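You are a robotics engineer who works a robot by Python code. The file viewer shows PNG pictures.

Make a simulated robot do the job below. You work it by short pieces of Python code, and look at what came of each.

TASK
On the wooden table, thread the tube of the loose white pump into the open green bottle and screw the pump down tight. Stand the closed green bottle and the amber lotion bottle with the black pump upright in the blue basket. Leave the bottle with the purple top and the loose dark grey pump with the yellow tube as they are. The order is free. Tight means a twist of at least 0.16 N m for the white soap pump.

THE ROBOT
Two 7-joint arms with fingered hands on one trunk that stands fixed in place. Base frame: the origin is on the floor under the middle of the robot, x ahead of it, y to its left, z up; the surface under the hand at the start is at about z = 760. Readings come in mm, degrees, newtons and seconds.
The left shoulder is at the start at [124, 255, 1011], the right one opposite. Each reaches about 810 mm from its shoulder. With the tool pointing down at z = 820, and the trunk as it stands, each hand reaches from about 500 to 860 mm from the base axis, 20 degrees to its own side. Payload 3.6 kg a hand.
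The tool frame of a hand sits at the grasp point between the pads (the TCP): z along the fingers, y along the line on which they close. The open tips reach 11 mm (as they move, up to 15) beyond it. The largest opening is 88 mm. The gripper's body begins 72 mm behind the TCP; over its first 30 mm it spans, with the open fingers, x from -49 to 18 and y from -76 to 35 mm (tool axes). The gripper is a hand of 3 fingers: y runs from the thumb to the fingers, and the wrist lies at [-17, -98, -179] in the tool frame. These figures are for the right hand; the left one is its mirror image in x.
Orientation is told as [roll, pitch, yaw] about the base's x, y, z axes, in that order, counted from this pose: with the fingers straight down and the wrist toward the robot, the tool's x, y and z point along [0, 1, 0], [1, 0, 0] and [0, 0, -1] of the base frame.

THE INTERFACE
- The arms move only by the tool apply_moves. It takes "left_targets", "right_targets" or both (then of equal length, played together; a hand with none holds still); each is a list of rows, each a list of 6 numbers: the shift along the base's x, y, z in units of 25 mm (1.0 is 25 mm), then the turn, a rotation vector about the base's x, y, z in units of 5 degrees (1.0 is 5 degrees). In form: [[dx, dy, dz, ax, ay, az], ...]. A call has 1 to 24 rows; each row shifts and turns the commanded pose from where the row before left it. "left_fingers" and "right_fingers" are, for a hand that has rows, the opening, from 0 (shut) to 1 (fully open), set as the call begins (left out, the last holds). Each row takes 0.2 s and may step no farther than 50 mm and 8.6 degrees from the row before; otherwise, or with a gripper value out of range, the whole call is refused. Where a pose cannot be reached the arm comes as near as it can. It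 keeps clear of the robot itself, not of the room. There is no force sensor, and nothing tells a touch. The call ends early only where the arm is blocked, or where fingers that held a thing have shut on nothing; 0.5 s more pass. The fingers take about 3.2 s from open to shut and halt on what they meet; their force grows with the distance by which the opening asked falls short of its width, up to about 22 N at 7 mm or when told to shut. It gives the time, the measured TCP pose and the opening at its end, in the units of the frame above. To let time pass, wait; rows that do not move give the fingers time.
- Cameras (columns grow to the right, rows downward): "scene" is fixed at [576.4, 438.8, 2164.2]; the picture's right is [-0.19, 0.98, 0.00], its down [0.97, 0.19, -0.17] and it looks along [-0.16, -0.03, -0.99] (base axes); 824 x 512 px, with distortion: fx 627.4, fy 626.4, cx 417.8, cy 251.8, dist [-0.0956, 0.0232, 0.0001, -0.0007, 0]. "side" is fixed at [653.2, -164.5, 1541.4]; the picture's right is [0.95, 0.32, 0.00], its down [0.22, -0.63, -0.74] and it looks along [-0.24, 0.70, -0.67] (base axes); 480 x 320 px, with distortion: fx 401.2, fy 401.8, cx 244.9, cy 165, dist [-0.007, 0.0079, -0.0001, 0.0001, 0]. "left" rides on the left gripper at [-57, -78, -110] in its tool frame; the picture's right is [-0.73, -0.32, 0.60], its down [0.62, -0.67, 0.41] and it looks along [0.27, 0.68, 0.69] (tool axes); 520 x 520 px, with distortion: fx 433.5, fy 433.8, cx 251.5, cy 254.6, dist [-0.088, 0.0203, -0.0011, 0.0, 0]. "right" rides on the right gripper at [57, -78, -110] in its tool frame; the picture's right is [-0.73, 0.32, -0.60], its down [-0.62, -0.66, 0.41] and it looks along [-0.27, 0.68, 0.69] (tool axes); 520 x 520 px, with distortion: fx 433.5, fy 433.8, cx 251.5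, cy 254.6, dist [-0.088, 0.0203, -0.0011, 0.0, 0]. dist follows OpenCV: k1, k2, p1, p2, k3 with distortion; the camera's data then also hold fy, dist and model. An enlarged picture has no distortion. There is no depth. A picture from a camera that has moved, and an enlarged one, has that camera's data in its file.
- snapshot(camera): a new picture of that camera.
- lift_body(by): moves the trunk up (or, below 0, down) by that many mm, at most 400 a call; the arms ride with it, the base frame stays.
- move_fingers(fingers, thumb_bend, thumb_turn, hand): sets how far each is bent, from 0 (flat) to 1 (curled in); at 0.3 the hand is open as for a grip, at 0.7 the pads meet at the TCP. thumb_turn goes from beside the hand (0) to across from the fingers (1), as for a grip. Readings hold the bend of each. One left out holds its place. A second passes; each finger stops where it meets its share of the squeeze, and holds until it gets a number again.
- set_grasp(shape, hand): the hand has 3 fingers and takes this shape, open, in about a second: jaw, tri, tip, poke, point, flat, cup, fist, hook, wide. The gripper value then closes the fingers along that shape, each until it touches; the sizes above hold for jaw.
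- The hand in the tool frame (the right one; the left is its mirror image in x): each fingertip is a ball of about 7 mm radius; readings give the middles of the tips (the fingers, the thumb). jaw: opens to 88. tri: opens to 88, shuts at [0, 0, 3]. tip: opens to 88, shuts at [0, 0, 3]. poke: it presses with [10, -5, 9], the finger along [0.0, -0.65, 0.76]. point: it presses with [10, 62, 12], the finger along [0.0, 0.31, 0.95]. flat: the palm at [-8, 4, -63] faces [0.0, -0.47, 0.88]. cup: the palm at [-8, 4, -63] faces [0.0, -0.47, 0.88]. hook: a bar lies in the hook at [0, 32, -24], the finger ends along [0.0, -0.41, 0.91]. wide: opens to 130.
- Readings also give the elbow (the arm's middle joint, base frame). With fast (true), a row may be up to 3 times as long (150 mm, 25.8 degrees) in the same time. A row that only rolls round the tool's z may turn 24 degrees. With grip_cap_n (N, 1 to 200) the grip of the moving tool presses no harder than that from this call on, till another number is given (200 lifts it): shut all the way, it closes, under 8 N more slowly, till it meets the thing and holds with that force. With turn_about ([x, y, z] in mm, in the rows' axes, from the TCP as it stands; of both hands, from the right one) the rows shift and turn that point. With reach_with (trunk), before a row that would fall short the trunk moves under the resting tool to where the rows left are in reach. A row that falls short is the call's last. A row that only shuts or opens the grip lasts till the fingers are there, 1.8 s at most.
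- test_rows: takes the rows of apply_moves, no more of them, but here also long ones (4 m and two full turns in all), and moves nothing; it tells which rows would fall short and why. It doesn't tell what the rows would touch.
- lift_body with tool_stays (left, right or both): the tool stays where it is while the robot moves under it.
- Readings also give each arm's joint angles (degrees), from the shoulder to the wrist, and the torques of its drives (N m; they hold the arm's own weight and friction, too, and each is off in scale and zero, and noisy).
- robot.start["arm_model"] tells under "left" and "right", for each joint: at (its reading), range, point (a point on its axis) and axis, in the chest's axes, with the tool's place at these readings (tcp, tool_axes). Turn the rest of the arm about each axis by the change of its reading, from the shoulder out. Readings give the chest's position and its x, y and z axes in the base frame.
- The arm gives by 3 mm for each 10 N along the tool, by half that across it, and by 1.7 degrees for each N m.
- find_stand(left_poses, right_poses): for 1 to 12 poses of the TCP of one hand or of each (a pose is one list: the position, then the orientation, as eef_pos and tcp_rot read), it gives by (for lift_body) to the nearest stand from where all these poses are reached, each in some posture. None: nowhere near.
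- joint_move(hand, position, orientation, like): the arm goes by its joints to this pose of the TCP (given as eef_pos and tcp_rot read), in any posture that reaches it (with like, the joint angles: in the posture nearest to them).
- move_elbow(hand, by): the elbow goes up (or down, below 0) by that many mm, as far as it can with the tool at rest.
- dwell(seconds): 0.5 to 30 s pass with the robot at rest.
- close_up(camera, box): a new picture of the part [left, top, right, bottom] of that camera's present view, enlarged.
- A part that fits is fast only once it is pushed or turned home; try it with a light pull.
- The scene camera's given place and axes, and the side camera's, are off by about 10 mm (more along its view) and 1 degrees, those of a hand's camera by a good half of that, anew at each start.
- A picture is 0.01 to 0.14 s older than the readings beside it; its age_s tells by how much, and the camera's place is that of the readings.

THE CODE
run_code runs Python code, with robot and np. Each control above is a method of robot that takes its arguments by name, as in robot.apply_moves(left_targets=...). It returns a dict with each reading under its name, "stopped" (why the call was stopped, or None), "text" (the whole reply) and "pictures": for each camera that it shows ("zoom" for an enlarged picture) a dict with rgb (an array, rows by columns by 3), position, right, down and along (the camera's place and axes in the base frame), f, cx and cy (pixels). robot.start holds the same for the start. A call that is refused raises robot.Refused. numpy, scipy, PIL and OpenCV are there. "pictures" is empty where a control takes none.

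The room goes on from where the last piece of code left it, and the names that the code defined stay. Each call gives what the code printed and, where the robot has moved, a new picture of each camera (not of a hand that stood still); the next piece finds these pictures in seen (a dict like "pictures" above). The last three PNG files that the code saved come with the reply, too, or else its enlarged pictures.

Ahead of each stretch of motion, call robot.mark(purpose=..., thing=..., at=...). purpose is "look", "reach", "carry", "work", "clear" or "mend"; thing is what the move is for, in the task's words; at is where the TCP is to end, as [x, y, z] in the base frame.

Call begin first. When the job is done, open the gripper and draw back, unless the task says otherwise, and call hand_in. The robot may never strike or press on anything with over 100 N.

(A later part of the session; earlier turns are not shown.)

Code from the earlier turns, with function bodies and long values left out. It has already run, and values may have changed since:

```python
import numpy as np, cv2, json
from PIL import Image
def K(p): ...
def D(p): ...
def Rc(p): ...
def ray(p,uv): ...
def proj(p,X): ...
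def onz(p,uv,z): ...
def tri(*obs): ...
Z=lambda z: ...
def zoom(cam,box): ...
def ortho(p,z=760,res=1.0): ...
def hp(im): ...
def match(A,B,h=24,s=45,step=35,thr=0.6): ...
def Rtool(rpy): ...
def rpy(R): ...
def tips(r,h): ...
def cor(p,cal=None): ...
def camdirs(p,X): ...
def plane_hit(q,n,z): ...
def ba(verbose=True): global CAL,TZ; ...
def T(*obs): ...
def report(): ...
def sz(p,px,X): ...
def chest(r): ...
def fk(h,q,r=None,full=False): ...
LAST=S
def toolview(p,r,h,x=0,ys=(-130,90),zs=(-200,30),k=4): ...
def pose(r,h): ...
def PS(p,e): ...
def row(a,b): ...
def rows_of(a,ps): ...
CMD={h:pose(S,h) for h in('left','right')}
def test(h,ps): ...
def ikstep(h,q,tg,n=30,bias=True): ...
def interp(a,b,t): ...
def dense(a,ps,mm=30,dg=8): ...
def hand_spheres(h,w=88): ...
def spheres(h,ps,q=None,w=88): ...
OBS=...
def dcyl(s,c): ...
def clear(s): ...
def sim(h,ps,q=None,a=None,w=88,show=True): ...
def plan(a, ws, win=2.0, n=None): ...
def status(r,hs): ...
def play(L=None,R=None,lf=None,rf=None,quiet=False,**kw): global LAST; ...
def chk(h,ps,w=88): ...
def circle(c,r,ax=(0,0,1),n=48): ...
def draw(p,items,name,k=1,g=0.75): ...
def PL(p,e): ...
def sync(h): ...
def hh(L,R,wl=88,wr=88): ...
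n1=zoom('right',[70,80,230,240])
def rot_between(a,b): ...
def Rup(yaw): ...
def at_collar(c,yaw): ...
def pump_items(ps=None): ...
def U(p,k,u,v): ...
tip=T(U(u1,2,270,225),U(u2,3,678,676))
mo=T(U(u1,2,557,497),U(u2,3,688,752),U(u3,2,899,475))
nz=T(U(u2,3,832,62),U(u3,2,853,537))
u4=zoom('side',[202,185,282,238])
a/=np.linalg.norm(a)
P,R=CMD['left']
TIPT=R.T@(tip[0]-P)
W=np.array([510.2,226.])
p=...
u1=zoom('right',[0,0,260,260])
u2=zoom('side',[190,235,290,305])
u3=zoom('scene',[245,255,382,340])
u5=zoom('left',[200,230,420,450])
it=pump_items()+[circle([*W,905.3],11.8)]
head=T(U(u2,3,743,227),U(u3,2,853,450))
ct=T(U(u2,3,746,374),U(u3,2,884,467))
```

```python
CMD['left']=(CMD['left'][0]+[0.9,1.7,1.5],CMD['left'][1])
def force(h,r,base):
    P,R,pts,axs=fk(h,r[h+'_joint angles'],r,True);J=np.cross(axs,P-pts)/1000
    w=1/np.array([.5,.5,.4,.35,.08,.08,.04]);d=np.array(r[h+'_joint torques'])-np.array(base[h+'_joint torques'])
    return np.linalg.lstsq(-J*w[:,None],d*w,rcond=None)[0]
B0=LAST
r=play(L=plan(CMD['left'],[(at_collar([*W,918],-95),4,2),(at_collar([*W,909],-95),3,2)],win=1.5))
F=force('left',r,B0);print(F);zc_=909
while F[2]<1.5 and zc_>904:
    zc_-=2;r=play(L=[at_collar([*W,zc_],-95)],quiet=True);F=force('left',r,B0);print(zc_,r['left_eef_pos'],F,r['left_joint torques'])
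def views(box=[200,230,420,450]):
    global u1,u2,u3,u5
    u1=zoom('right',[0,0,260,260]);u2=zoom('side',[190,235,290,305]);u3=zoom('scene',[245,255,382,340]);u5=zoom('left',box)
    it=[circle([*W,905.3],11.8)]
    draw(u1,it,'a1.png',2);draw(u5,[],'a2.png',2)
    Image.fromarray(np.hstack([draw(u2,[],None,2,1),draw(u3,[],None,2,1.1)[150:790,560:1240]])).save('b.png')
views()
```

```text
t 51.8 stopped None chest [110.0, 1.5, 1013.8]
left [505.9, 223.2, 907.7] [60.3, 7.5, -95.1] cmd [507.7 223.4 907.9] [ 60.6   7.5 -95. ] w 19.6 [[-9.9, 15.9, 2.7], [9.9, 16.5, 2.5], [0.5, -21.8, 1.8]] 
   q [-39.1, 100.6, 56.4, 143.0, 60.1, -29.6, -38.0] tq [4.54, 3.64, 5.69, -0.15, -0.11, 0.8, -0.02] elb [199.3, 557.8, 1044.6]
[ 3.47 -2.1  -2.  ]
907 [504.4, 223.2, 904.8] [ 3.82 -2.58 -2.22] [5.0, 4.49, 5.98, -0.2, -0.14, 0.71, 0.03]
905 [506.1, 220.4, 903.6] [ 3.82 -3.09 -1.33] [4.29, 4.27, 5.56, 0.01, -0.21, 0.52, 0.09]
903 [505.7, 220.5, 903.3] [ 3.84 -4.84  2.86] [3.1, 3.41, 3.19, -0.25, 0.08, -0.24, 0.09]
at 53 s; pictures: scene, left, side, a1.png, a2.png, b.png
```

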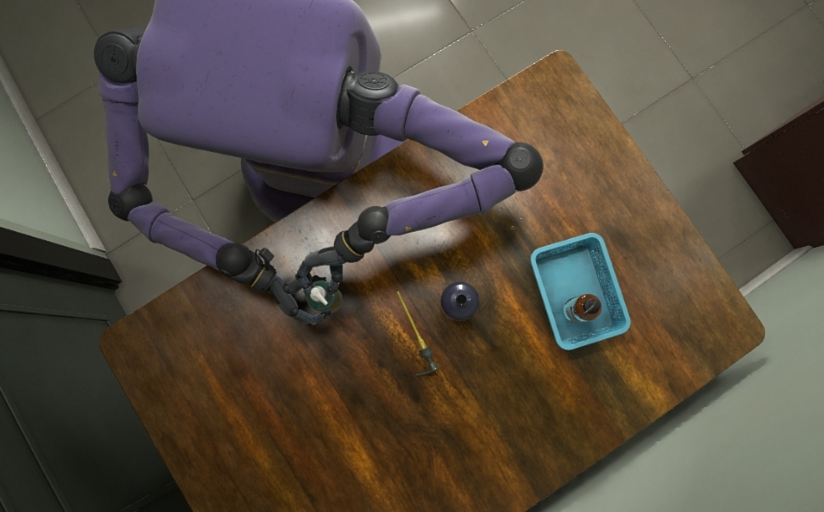

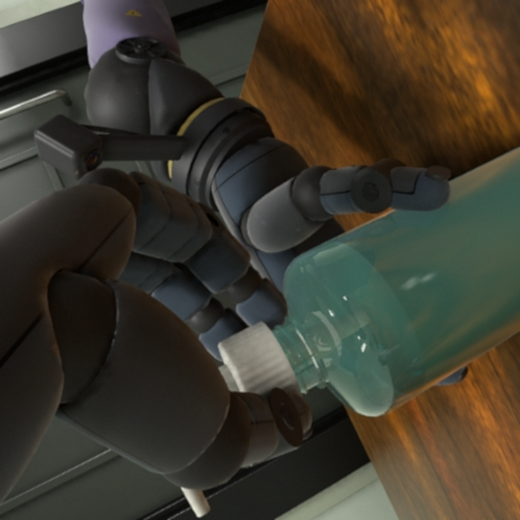

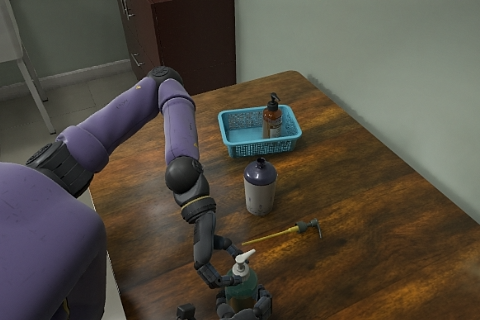

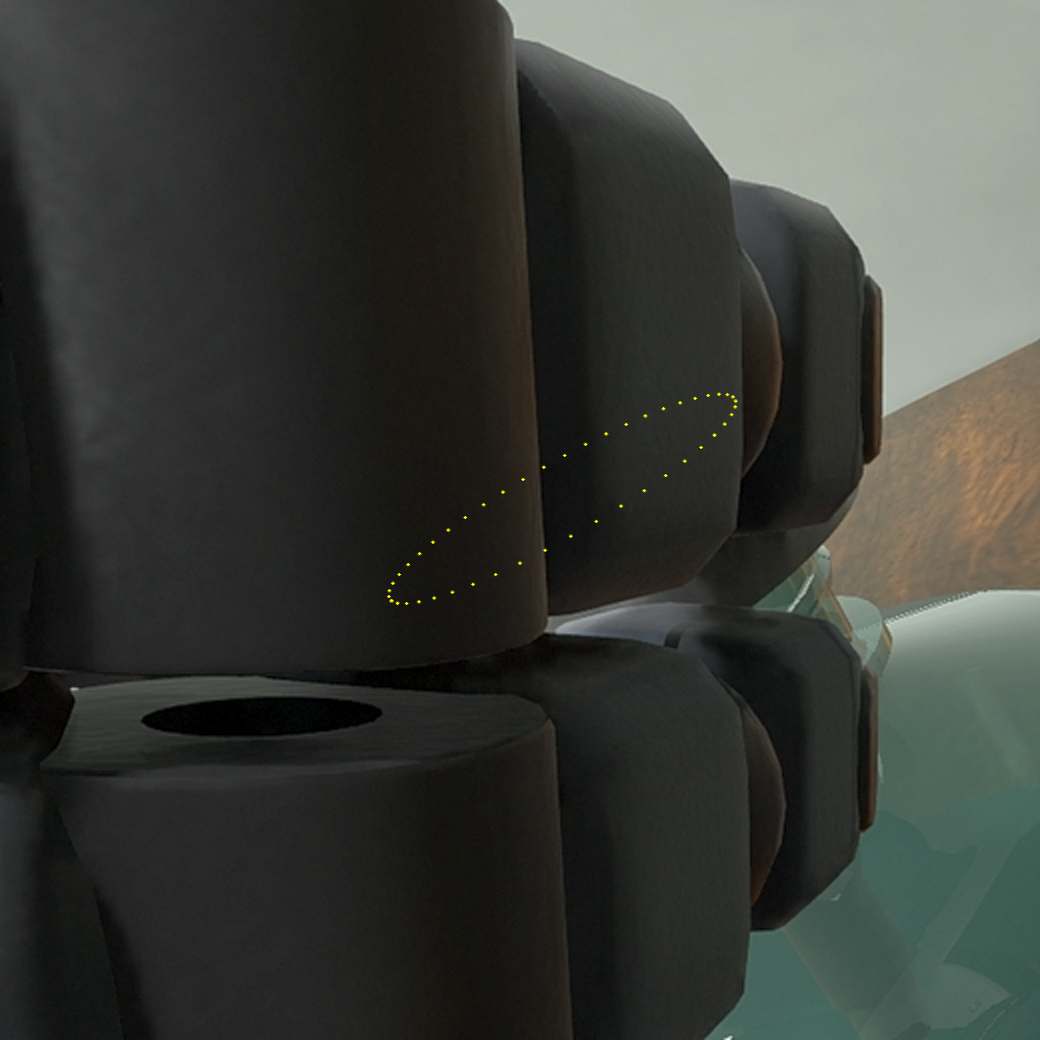

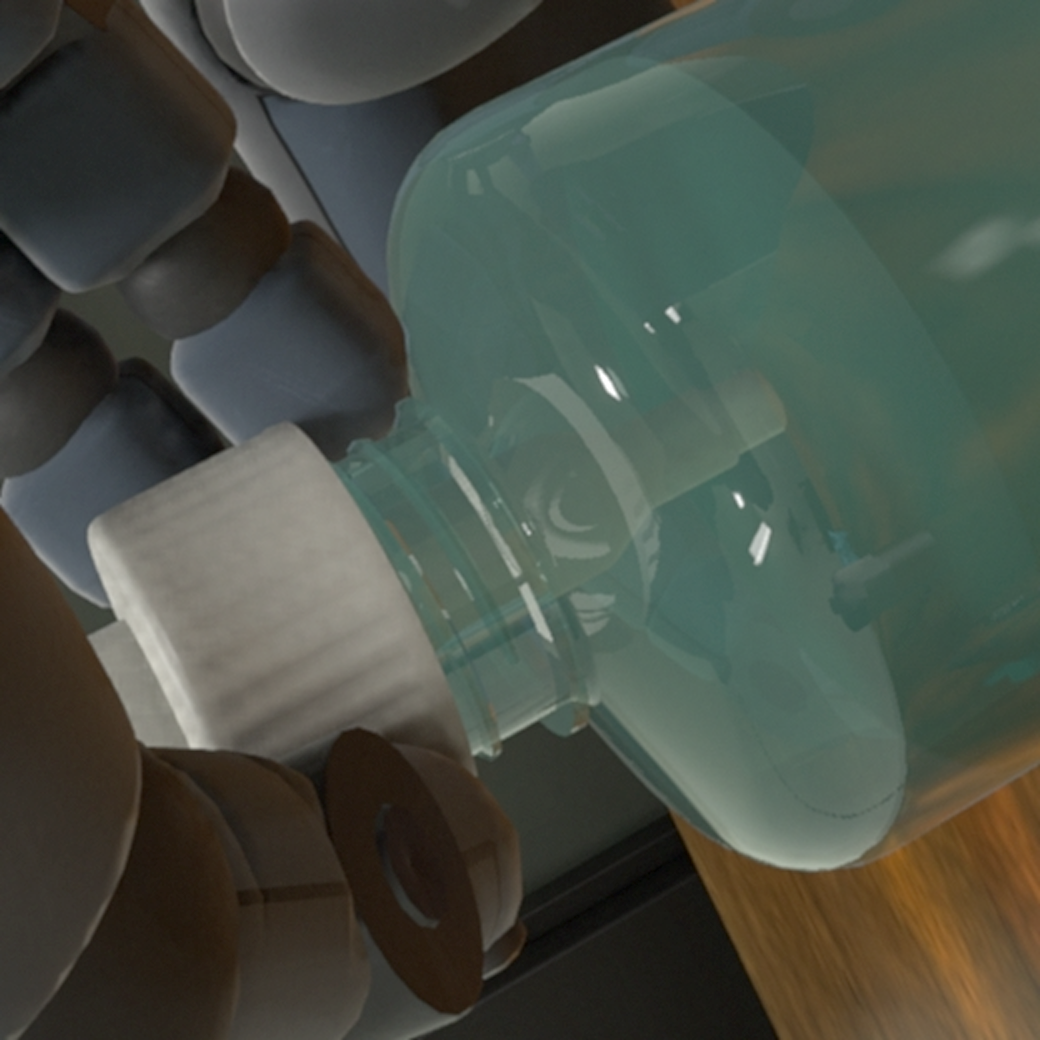

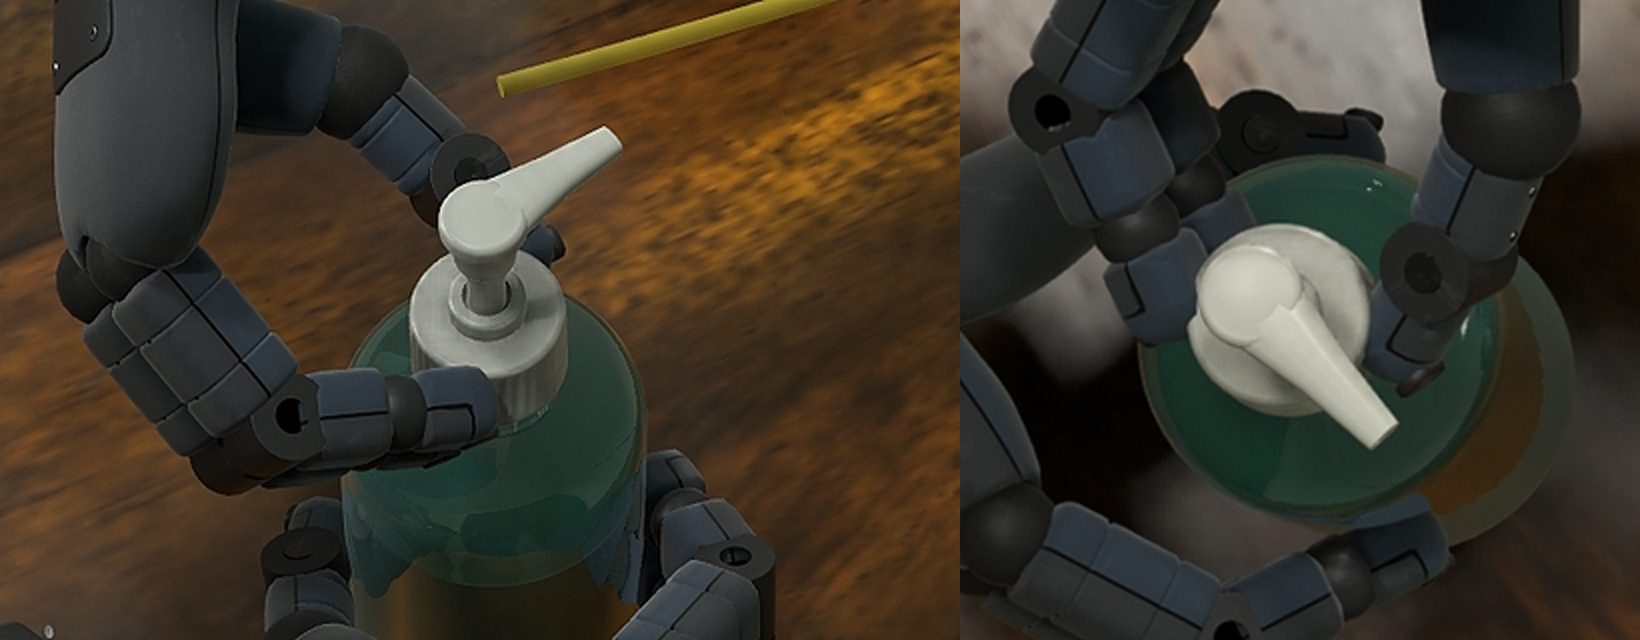

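```python
head=T(U(u2,2,482,216),U(u3,2,1249-960+560,294+150));print(head)
p=plan(CMD['left'],[(at_collar([*W,903.2-0.3*i/7],-95-10*i),5,5) for i in range(1,8)],win=2)
chk('left',p,30)
RB=LAST;print('right tq',LAST['right_joint torques'])
r=play(L=p);print('right tq',LAST['right_joint torques'])
views()
```

```text
(array([509.29, 223.71, 946.88]), [0.0, 0.0])
left 17 rows; err 0.0 [ -60.  117.   72.   96.  159.  -79. -169.] {'green': -6} every row is in reach
right tq [12.37, -5.49, 6.55, 2.53, 0.05, -0.92, -0.05]
t 56.8 stopped None chest [109.5, 1.8, 1014.7]
left [505.7, 226.0, 902.9] [60.6, 7.6, -164.6] cmd [506.9 227.4 901.8] [  60.6    7.5 -165. ] w 18.7 [[-9.9, 15.9, 2.7], [9.9, 16.5, 2.5], [0.5, -21.8, 1.8]] 
   q [-54.6, 117.4, 65.9, 97.5, 160.8, -77.8, -170.1] tq [6.4, 3.38, 4.97, 0.53, 0.06, -0.59, 0.07] elb [285.9, 521.9, 1055.4]
right tq [12.65, -4.74, 6.76, 2.24, -0.08, -0.87, 0.0]
at 57 s; pictures: scene, left, side, a1.png, a2.png, b.png
```

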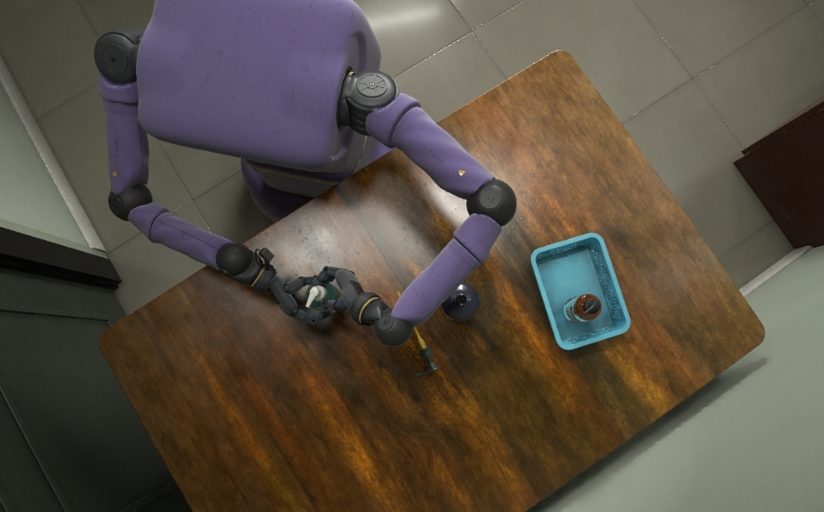

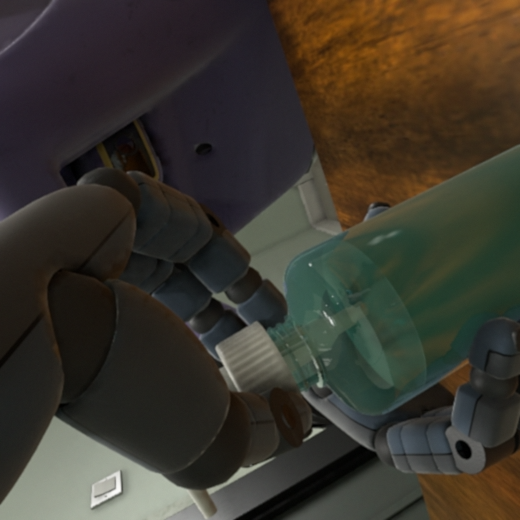

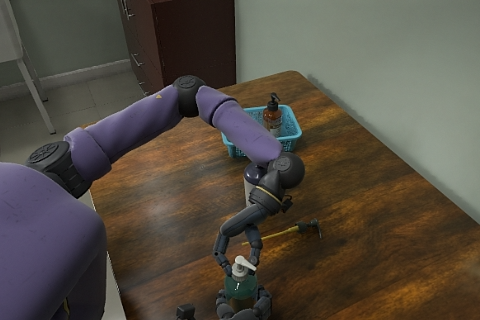

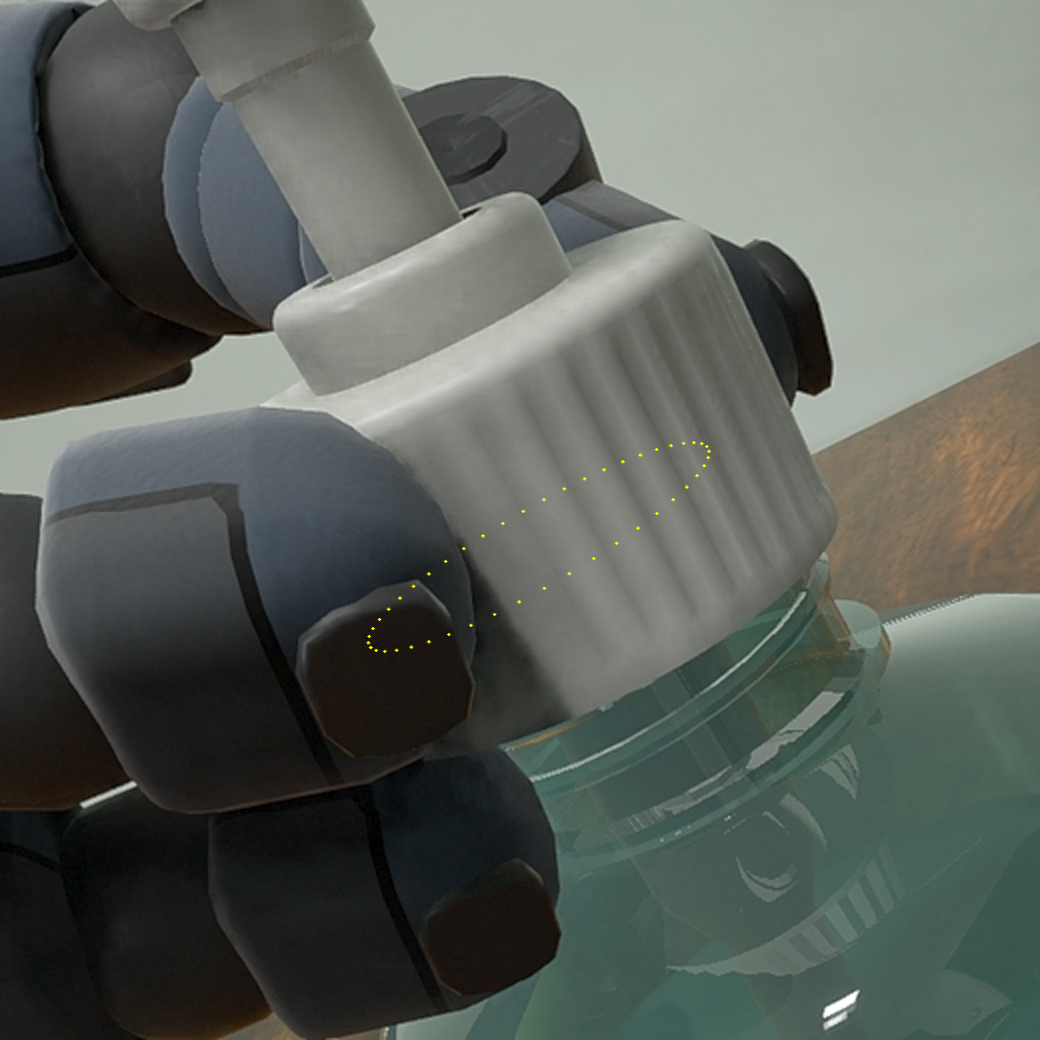

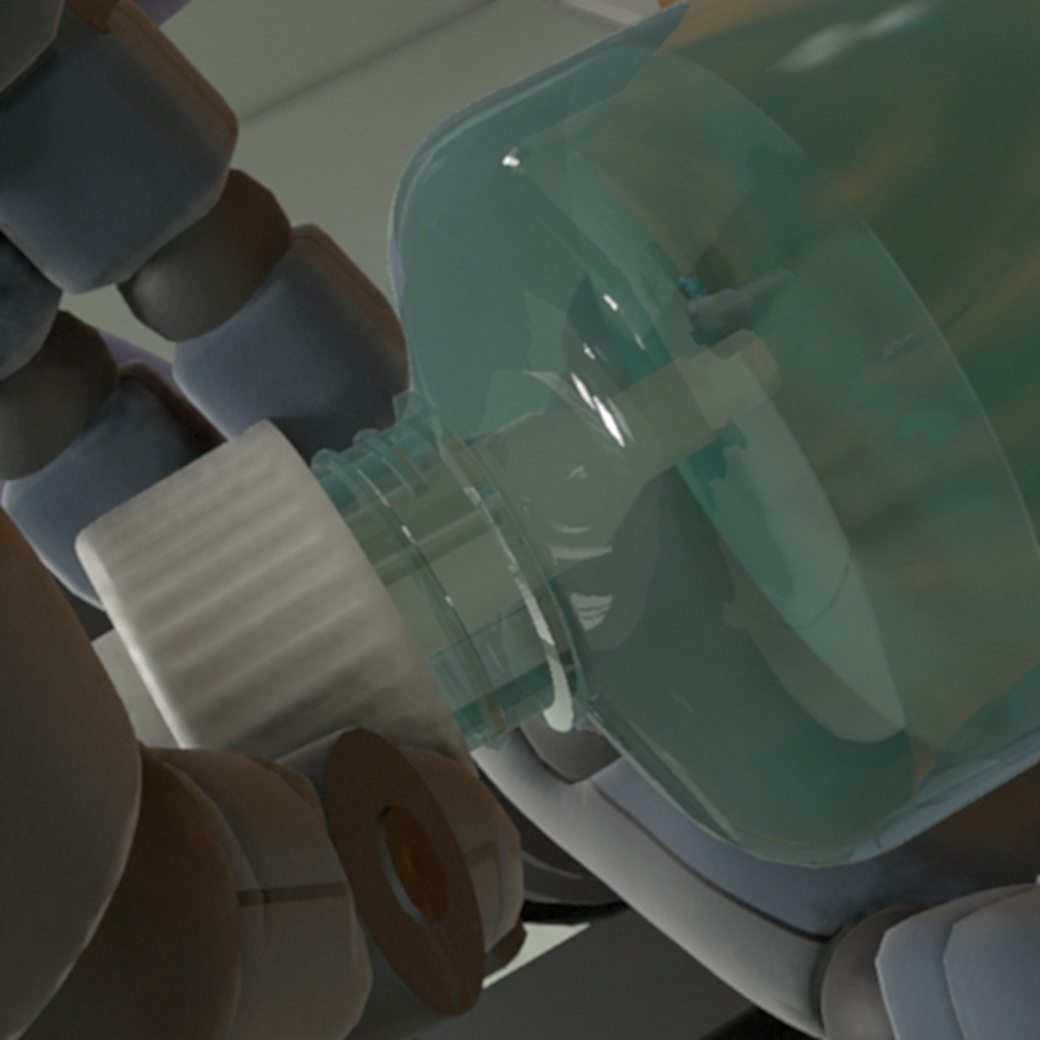

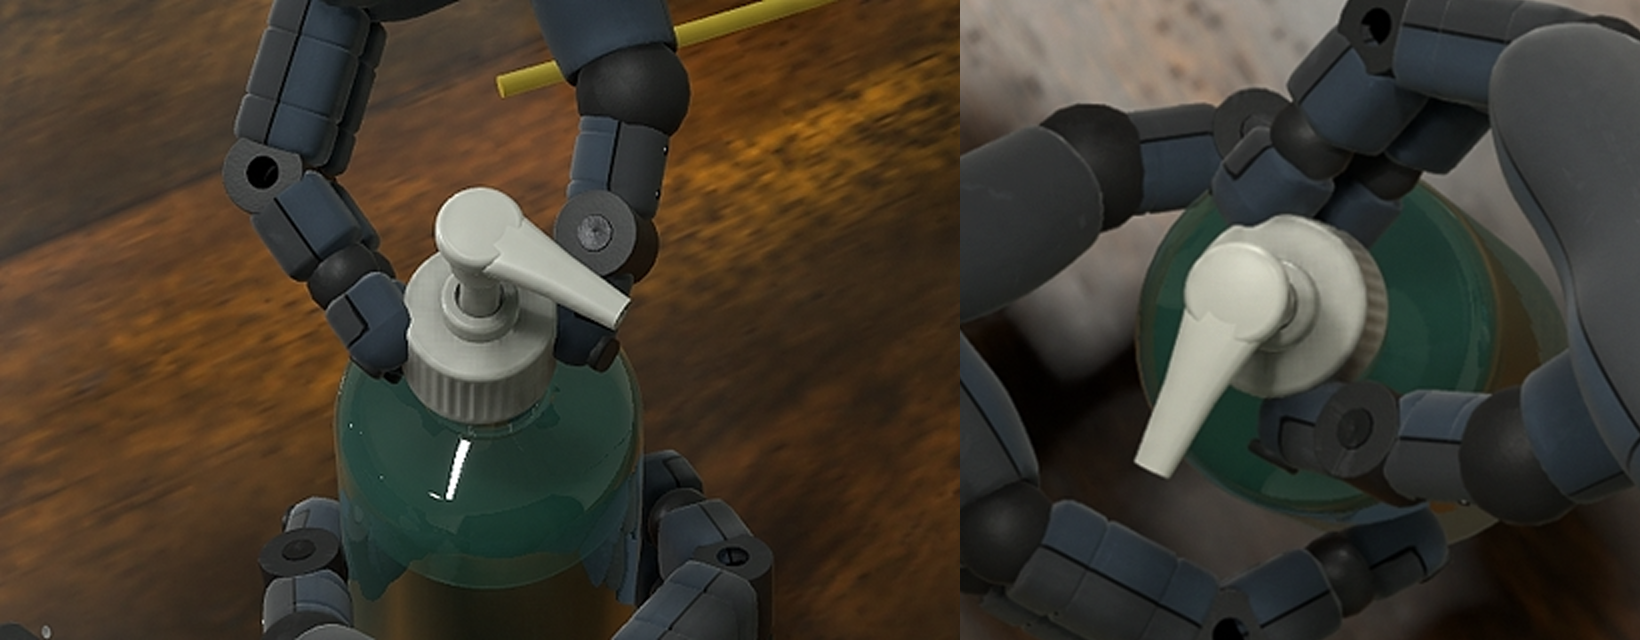

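```python
def SB(u,v): return U(u2,2,u,v)
def SC(u,v): return U(u3,2,u-400,v+150)
head=T(SB(478,226),SC(1236,292));ct=T(SB(480,314),SC(1276,306));nz=T(SB(622,310),SC(1154,472));print(head,ct,nz)
a=head[0]-ct[0];print(a/np.linalg.norm(a)*57.3,np.degrees(np.arctan2(*(nz[0]-head[0])[1::-1])))
RCAM={k:n1[k] for k in('position','right','down','along')}
def setpump(az,zc=906):
    OBS['pump']=[(*W,16,zc-9,zc+9),(*W,9.5,zc,zc+42)]+[(*(W+t*np.array([np.cos(np.radians(az)),np.sin(np.radians(az))])),5,zc+34,zc+42) for t in (12,18,24,29)]
setpump(-13)
W=np.array([509.8,225.3])
def TOP(z,yaw,off=(0,0)):
    R=Rtool([0,0,yaw]);return np.r_[W,z]-R@np.array([off[0],off[1],0]),R
P,R=CMD['left']
ws=[((P-R[:,2]*22+[0,0,4],R),12,6),(PS([*(W+[8,32]),950],[42,4,-140]),18,7),(PS([*(W+[0,8]),968],[15,0,-90]),18,7.5),(TOP(968,-40),18,7.5),(TOP(966,10),18,7.5),(TOP(958,55),18,7.5)]
p=plan(CMD['left'],ws,win=2)
chk('left',p,55);print([int(clear(spheres('left',t,None,55))['pump']) for t in p]);print(hh(p,[CMD['right']],55,58))
seq=[w[0] for w in ws]+[TOP(908,55),TOP(908,0),TOP(908,-60),TOP(906,-125)]
print(test('left',seq)['text']);sim('left',seq,w=40);print(hh(dense(CMD['left'],seq),[CMD['right']],88,58))
```

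```text
(array([509.33, 221.5 , 946.66]), [0.0, 0.0]) (array([508.65, 223.02, 914.29]), [0.1, 0.1]) (array([540.52, 214.63, 943.26]), [0.2, 0.2])
[ 1.19 -2.7  57.22] -12.40891288780514
left 37 rows; err 0.0 [-28. 145.  62. 119.  94. -98. 127.] {'green': -4, 'pump': -4} every row is in reach
[6, 7, 11, 13, 11, 5, 0, -4, -2, 0, 0, 1, 4, 7, 11, 13, 15, 15, 13, 12, 10, 8, 7, 6, 6, 6, 6, 5, 5, 4, 4, 4, 6, 8, 11, 12, 13]
[41, 49, 58, 66, 73, 79, 84, 85, 83, 81, 79, 75, 72, 69, 67, 66, 66, 68, 69, 72, 74, 77, 81, 82, 83, 83, 84, 85, 81, 77, 73, 69, 65, 63, 60, 59, 59]
every row is in reach
left fingertips at the last pose, as now bent (base frame): [[490.0, 216.0, 902.0], [507.0, 205.0, 902.0], [520.0, 242.0, 903.0]]
[501. 246. 916.] [  61.    8. -165.] q [ -56.  115.   69.   96.  160.  -82. -169.] err 0.0 elb [ 278.  525. 1051.] {'green': 8, 'pump': 6}
[518. 257. 950.] [  42.    4. -140.] q [ -45.  114.   69.  102.  149.  -72. -129.] err 0.0 elb [ 261.  530. 1075.] {'green': 12, 'pump': -5}
[510. 233. 968.] [ 15.   0. -90.] q [-28. 119.  58. 111. 133. -57. -56.] err 0.0 elb [ 257.  515. 1126.] {'green': 27, 'pump': -3}
[510. 225. 968.] [  0.   0. -40.] q [-11. 126.  41. 120. 114. -45.  11.] err 0.0 elb [ 235.  498. 1176.] {'green': 48, 'pump': 7}
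[510. 225. 966.] [ 0.  0. 10.] q [ -7. 139.  40. 128.  90. -60.  85.] err 0.0 elb [ 243.  444. 1231.] {'green': 49, 'pump': 5}
[510. 225. 958.] [ 0.  0. 55.] q [-27. 146.  60. 119.  94. -96. 127.] err 0.0 elb [ 320.  410. 1201.] {'green': 41, 'pump': 2}
[510. 225. 908.] [ 0.  0. 55.] q [-35. 144.  61. 123.  87. -96. 133.] err 0.0 elb [ 344.  415. 1168.] {'green': 5, 'pump': 2}
[510. 225. 908.] [0. 0. 0.] q [-39. 123.  67. 132.  72. -73.  78.] err 0.0 elb [ 288.  503. 1112.] {'green': 5, 'pump': -4}
[510. 225. 908.] [  0.   0. -60.] q [-46. 116.  71. 117. 110. -54. -11.] err 0.0 elb [ 272.  524. 1077.] {'green': 4, 'pump': -4}
[510. 225. 906.] [   0.    0. -125.] q [-51. 133.  70.  91. 142. -84. -87.] err 0.0 elb [ 344.  464. 1092.] {'green': 4, 'pump': 1}
[61, 66, 71, 71, 71, 73, 69, 66, 63, 60, 56, 54, 53, 52, 55, 58, 62, 67, 72, 77, 79, 80, 81, 82, 84, 85, 79, 73, 67, 60, 55, 50, 46, 43, 39, 40, 43, 45, 41, 39, 37, 34, 32, 29, 27, 26, 23, 21, 20, 20, 19, 19, 20, 18, 18, 20, 21, 23, 26, 30]
at 57 s; pictures: scene, side
```

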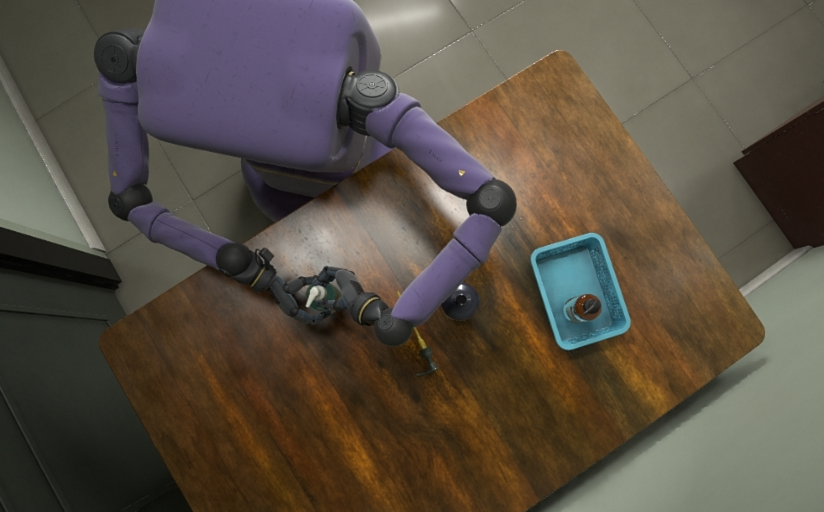

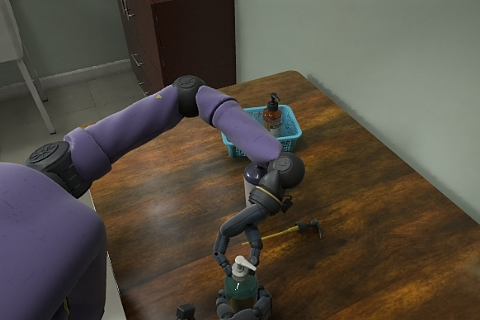

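```python
ws=[((P-R[:,2]*30+[0,0,4],R),14,6),(PS([*(W+[-14,42]),952],[46,5,-146]),18,7),(PS([*(W+[-6,16]),974],[18,0,-100]),18,8),(TOP(974,-45),18,8),(TOP(971,10),18,8),(TOP(955,55),18,8)]
p=plan(CMD['left'],ws,win=2)
chk('left',p,50);print([int(clear(spheres('left',t,None,50))['pump']) for t in p])
robot.mark(purpose='work',thing='white pump',at=[*map(float,W),908])
r=play(L=[CMD['left']],lf=0.55)
views()
```

```text
left 35 rows; err 0.0 [-29. 145.  62. 120.  93. -98. 128.] {'green': -4, 'pump': 4} every row is in reach
[4, 5, 12, 19, 21, 20, 19, 15, 12, 10, 11, 12, 13, 14, 15, 16, 17, 17, 16, 15, 13, 12, 12, 11, 11, 11, 10, 9, 8, 6, 5, 6, 8, 10, 10]
t 58.0 stopped None chest [109.7, 1.9, 1014.6]
left [503.6, 226.8, 901.9] [60.4, 7.7, -164.9] cmd [506.9 227.4 901.8] [  60.6    7.5 -165. ] w 48.6 [[-9.8, 32.5, 3.9], [10.4, 32.2, 2.2], [-0.3, -34.0, 2.4]] 
   q [-54.7, 117.4, 65.8, 97.8, 160.6, -77.6, -170.2] tq [8.38, 1.7, 6.97, -0.17, 0.85, -0.02, 0.03] elb [285.1, 521.6, 1051.5]
at 58 s; pictures: scene, left, side, a1.png, a2.png, b.png
```

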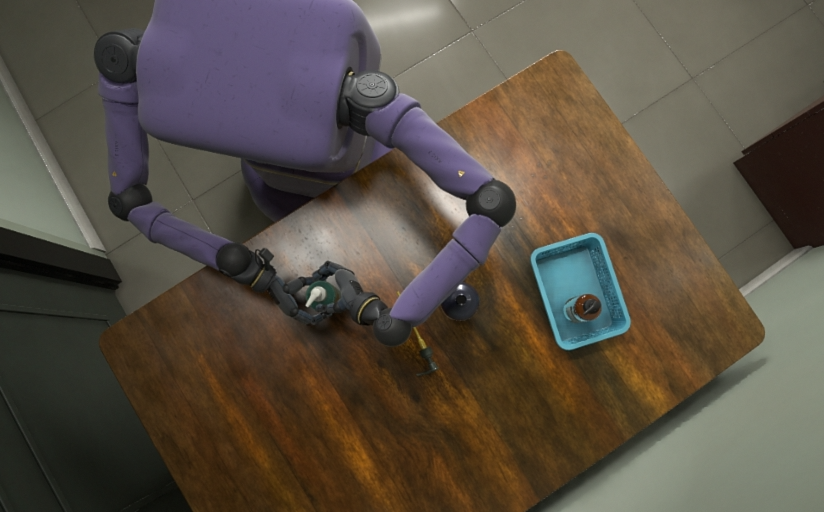

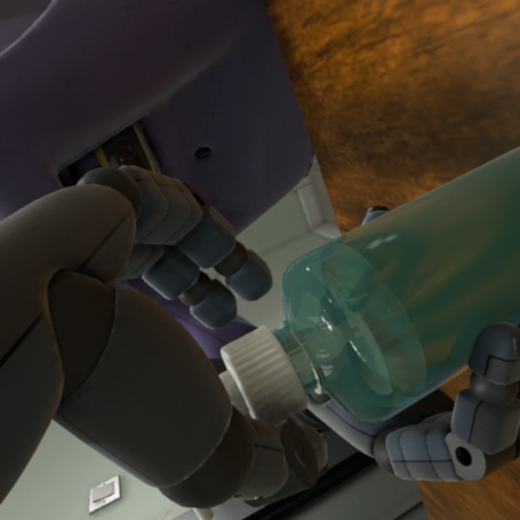

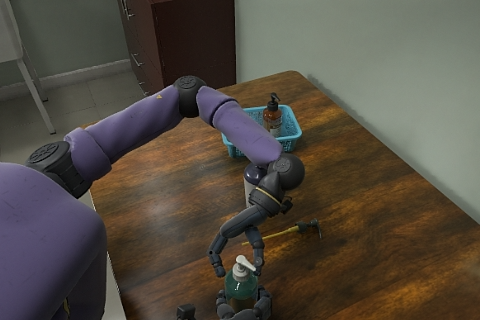

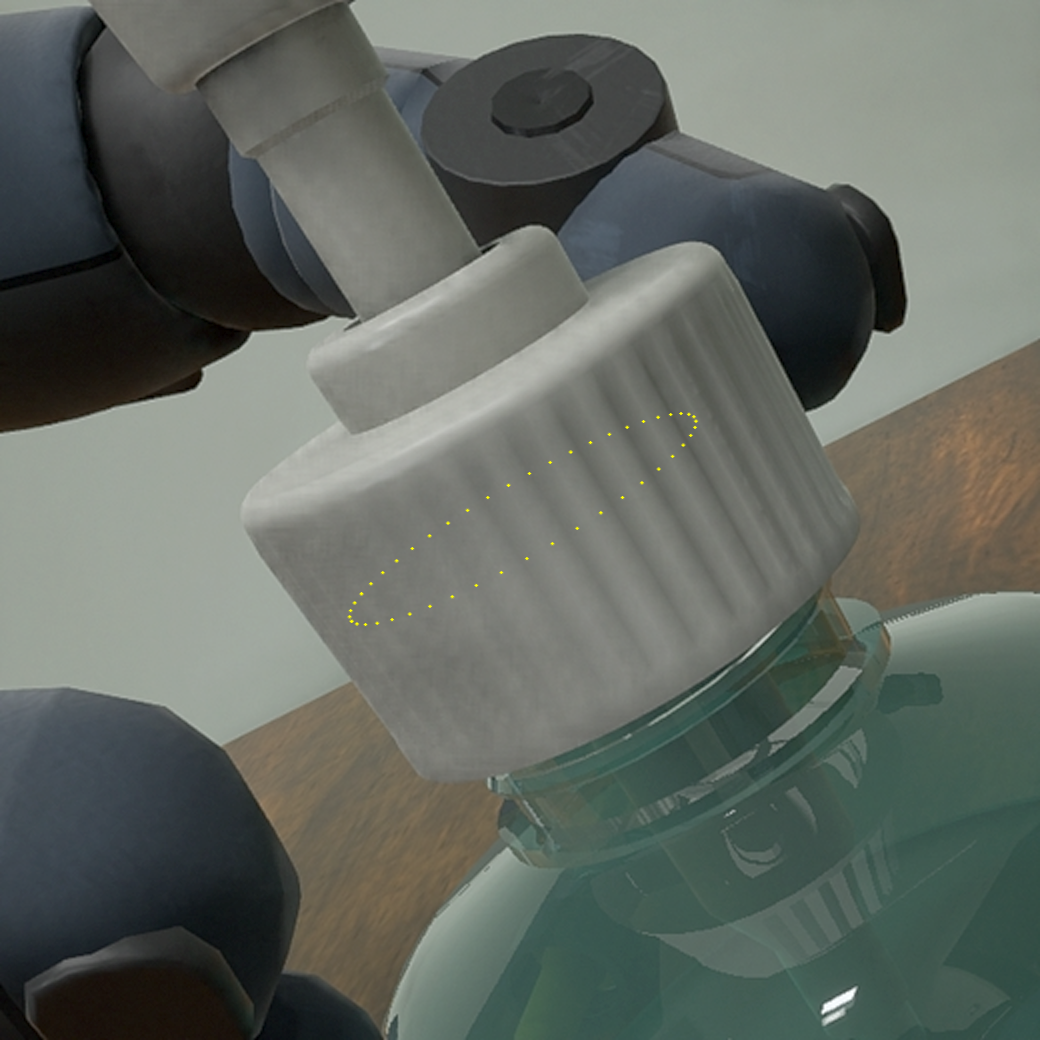

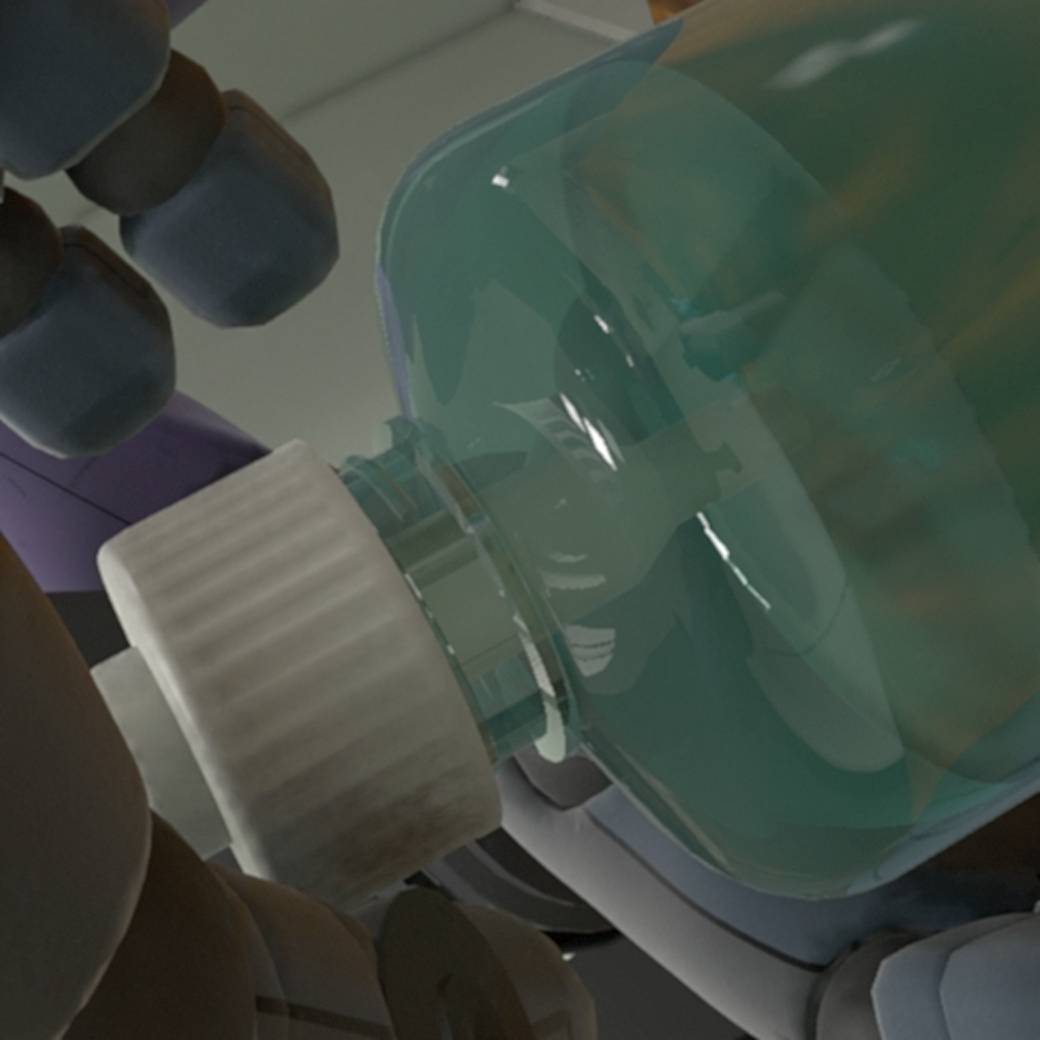

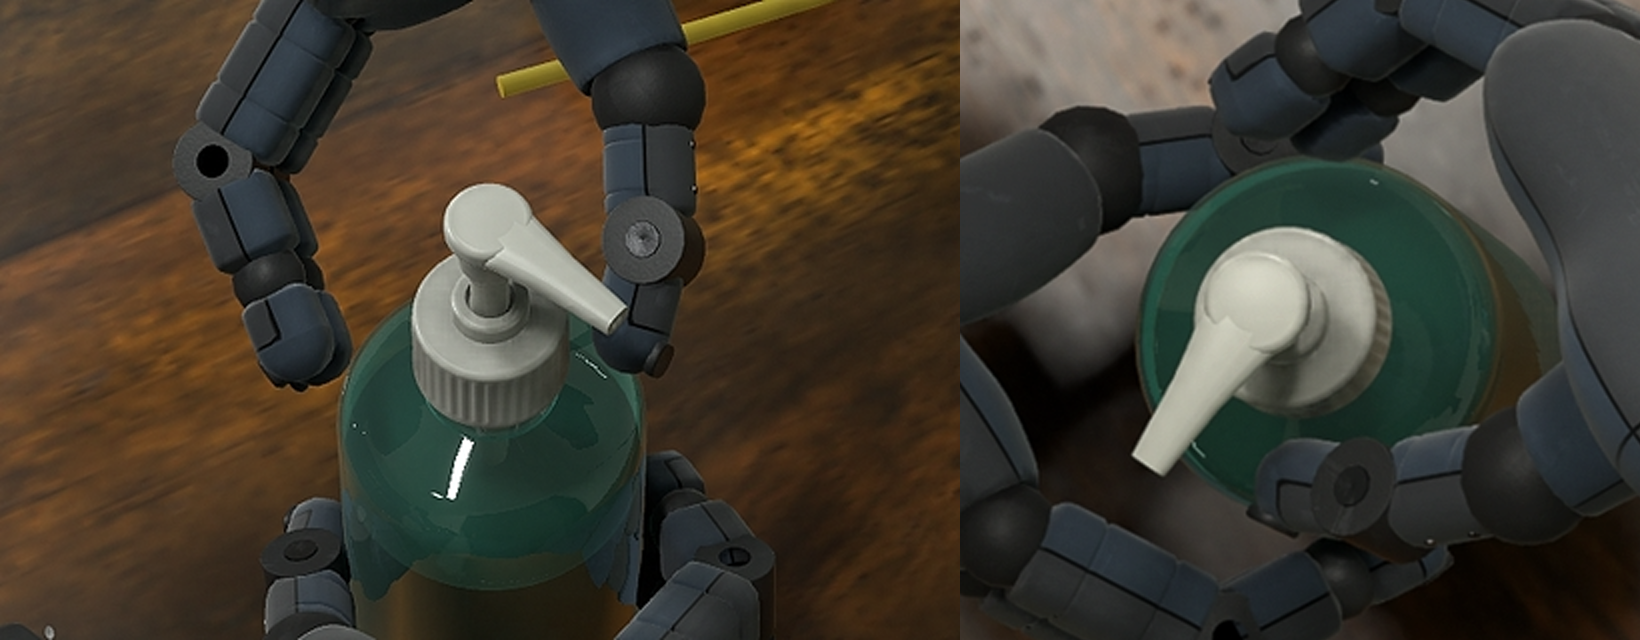

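```python
head=T(SB(487,223),SC(1256,301));ct=T(SB(490,315),SC(1286,316));nz=T(SB(618,320),SC(1149,467));print(head,ct,nz)
a=head[0]-ct[0];az=np.degrees(np.arctan2(*(nz[0]-head[0])[1::-1]));print(a/np.linalg.norm(a)*57.3,az)
REF=[(az,u1)]
W=ct[0][:2].copy();setpump(az,904)
CMD['left']=(CMD['left'][0]+[-1.8,-0.8,0],CMD['left'][1]);P,R=CMD['left']
ws=[((P-R[:,2]*30+[0,0,5],R),14,6),(PS([*(W+[-14,42]),952],[46,5,-146]),18,7),(PS([*(W+[-6,16]),972],[18,0,-100]),18,8),(TOP(972,-45),18,8),(TOP(970,10),18,8),(TOP(955,52),18,8),(TOP(925,52),14,8)]
p=plan(CMD['left'],ws,win=2)
chk('left',p,50);cl=[int(clear(spheres('left',t,None,50))['pump']) for t in p];print(cl)
assert min(cl)>=1 and np.linalg.norm(W-[510,225])<2
r=play(L=p)
views([200,230,460,490])
draw(zoom('right',[0,0,400,400]),[tips(LAST,'left')],'a1.png',2)
```

```text
(array([509.99, 224.56, 943.72]), [0.0, 0.0]) (array([509.98, 224.73, 912.12]), [0.2, 0.2]) (array([540.  , 213.36, 941.55]), [0.1, 0.1])
[ 0.02 -0.32 57.3 ] -20.45588678603164
left 37 rows; err 0.0 [-34. 143.  64. 123.  88. -97. 129.] {'green': -3, 'pump': 2} every row is in reach
[2, 4, 12, 21, 22, 21, 19, 16, 13, 11, 11, 13, 13, 14, 15, 15, 16, 16, 15, 14, 13, 12, 12, 12, 12, 11, 11, 11, 10, 9, 9, 10, 11, 12, 12, 11, 9]
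t 66.2 stopped None chest [109.1, 0.7, 1015.7]
left [510.0, 224.4, 924.7] [0.0, 0.1, 51.7] cmd [510.  224.7 925. ] [ 0.  0. 52.] w 48.2 [[-9.8, 32.5, 3.9], [10.4, 32.2, 2.2], [-0.3, -34.0, 2.4]] 
   q [-29.2, 145.2, 58.4, 123.5, 90.2, -92.7, 129.3] tq [7.49, 0.89, 4.94, -1.76, -0.61, -0.29, 0.05] elb [326.4, 414.0, 1191.3]
at 66 s; pictures: scene, left, side, a2.png, b.png, a1.png
```

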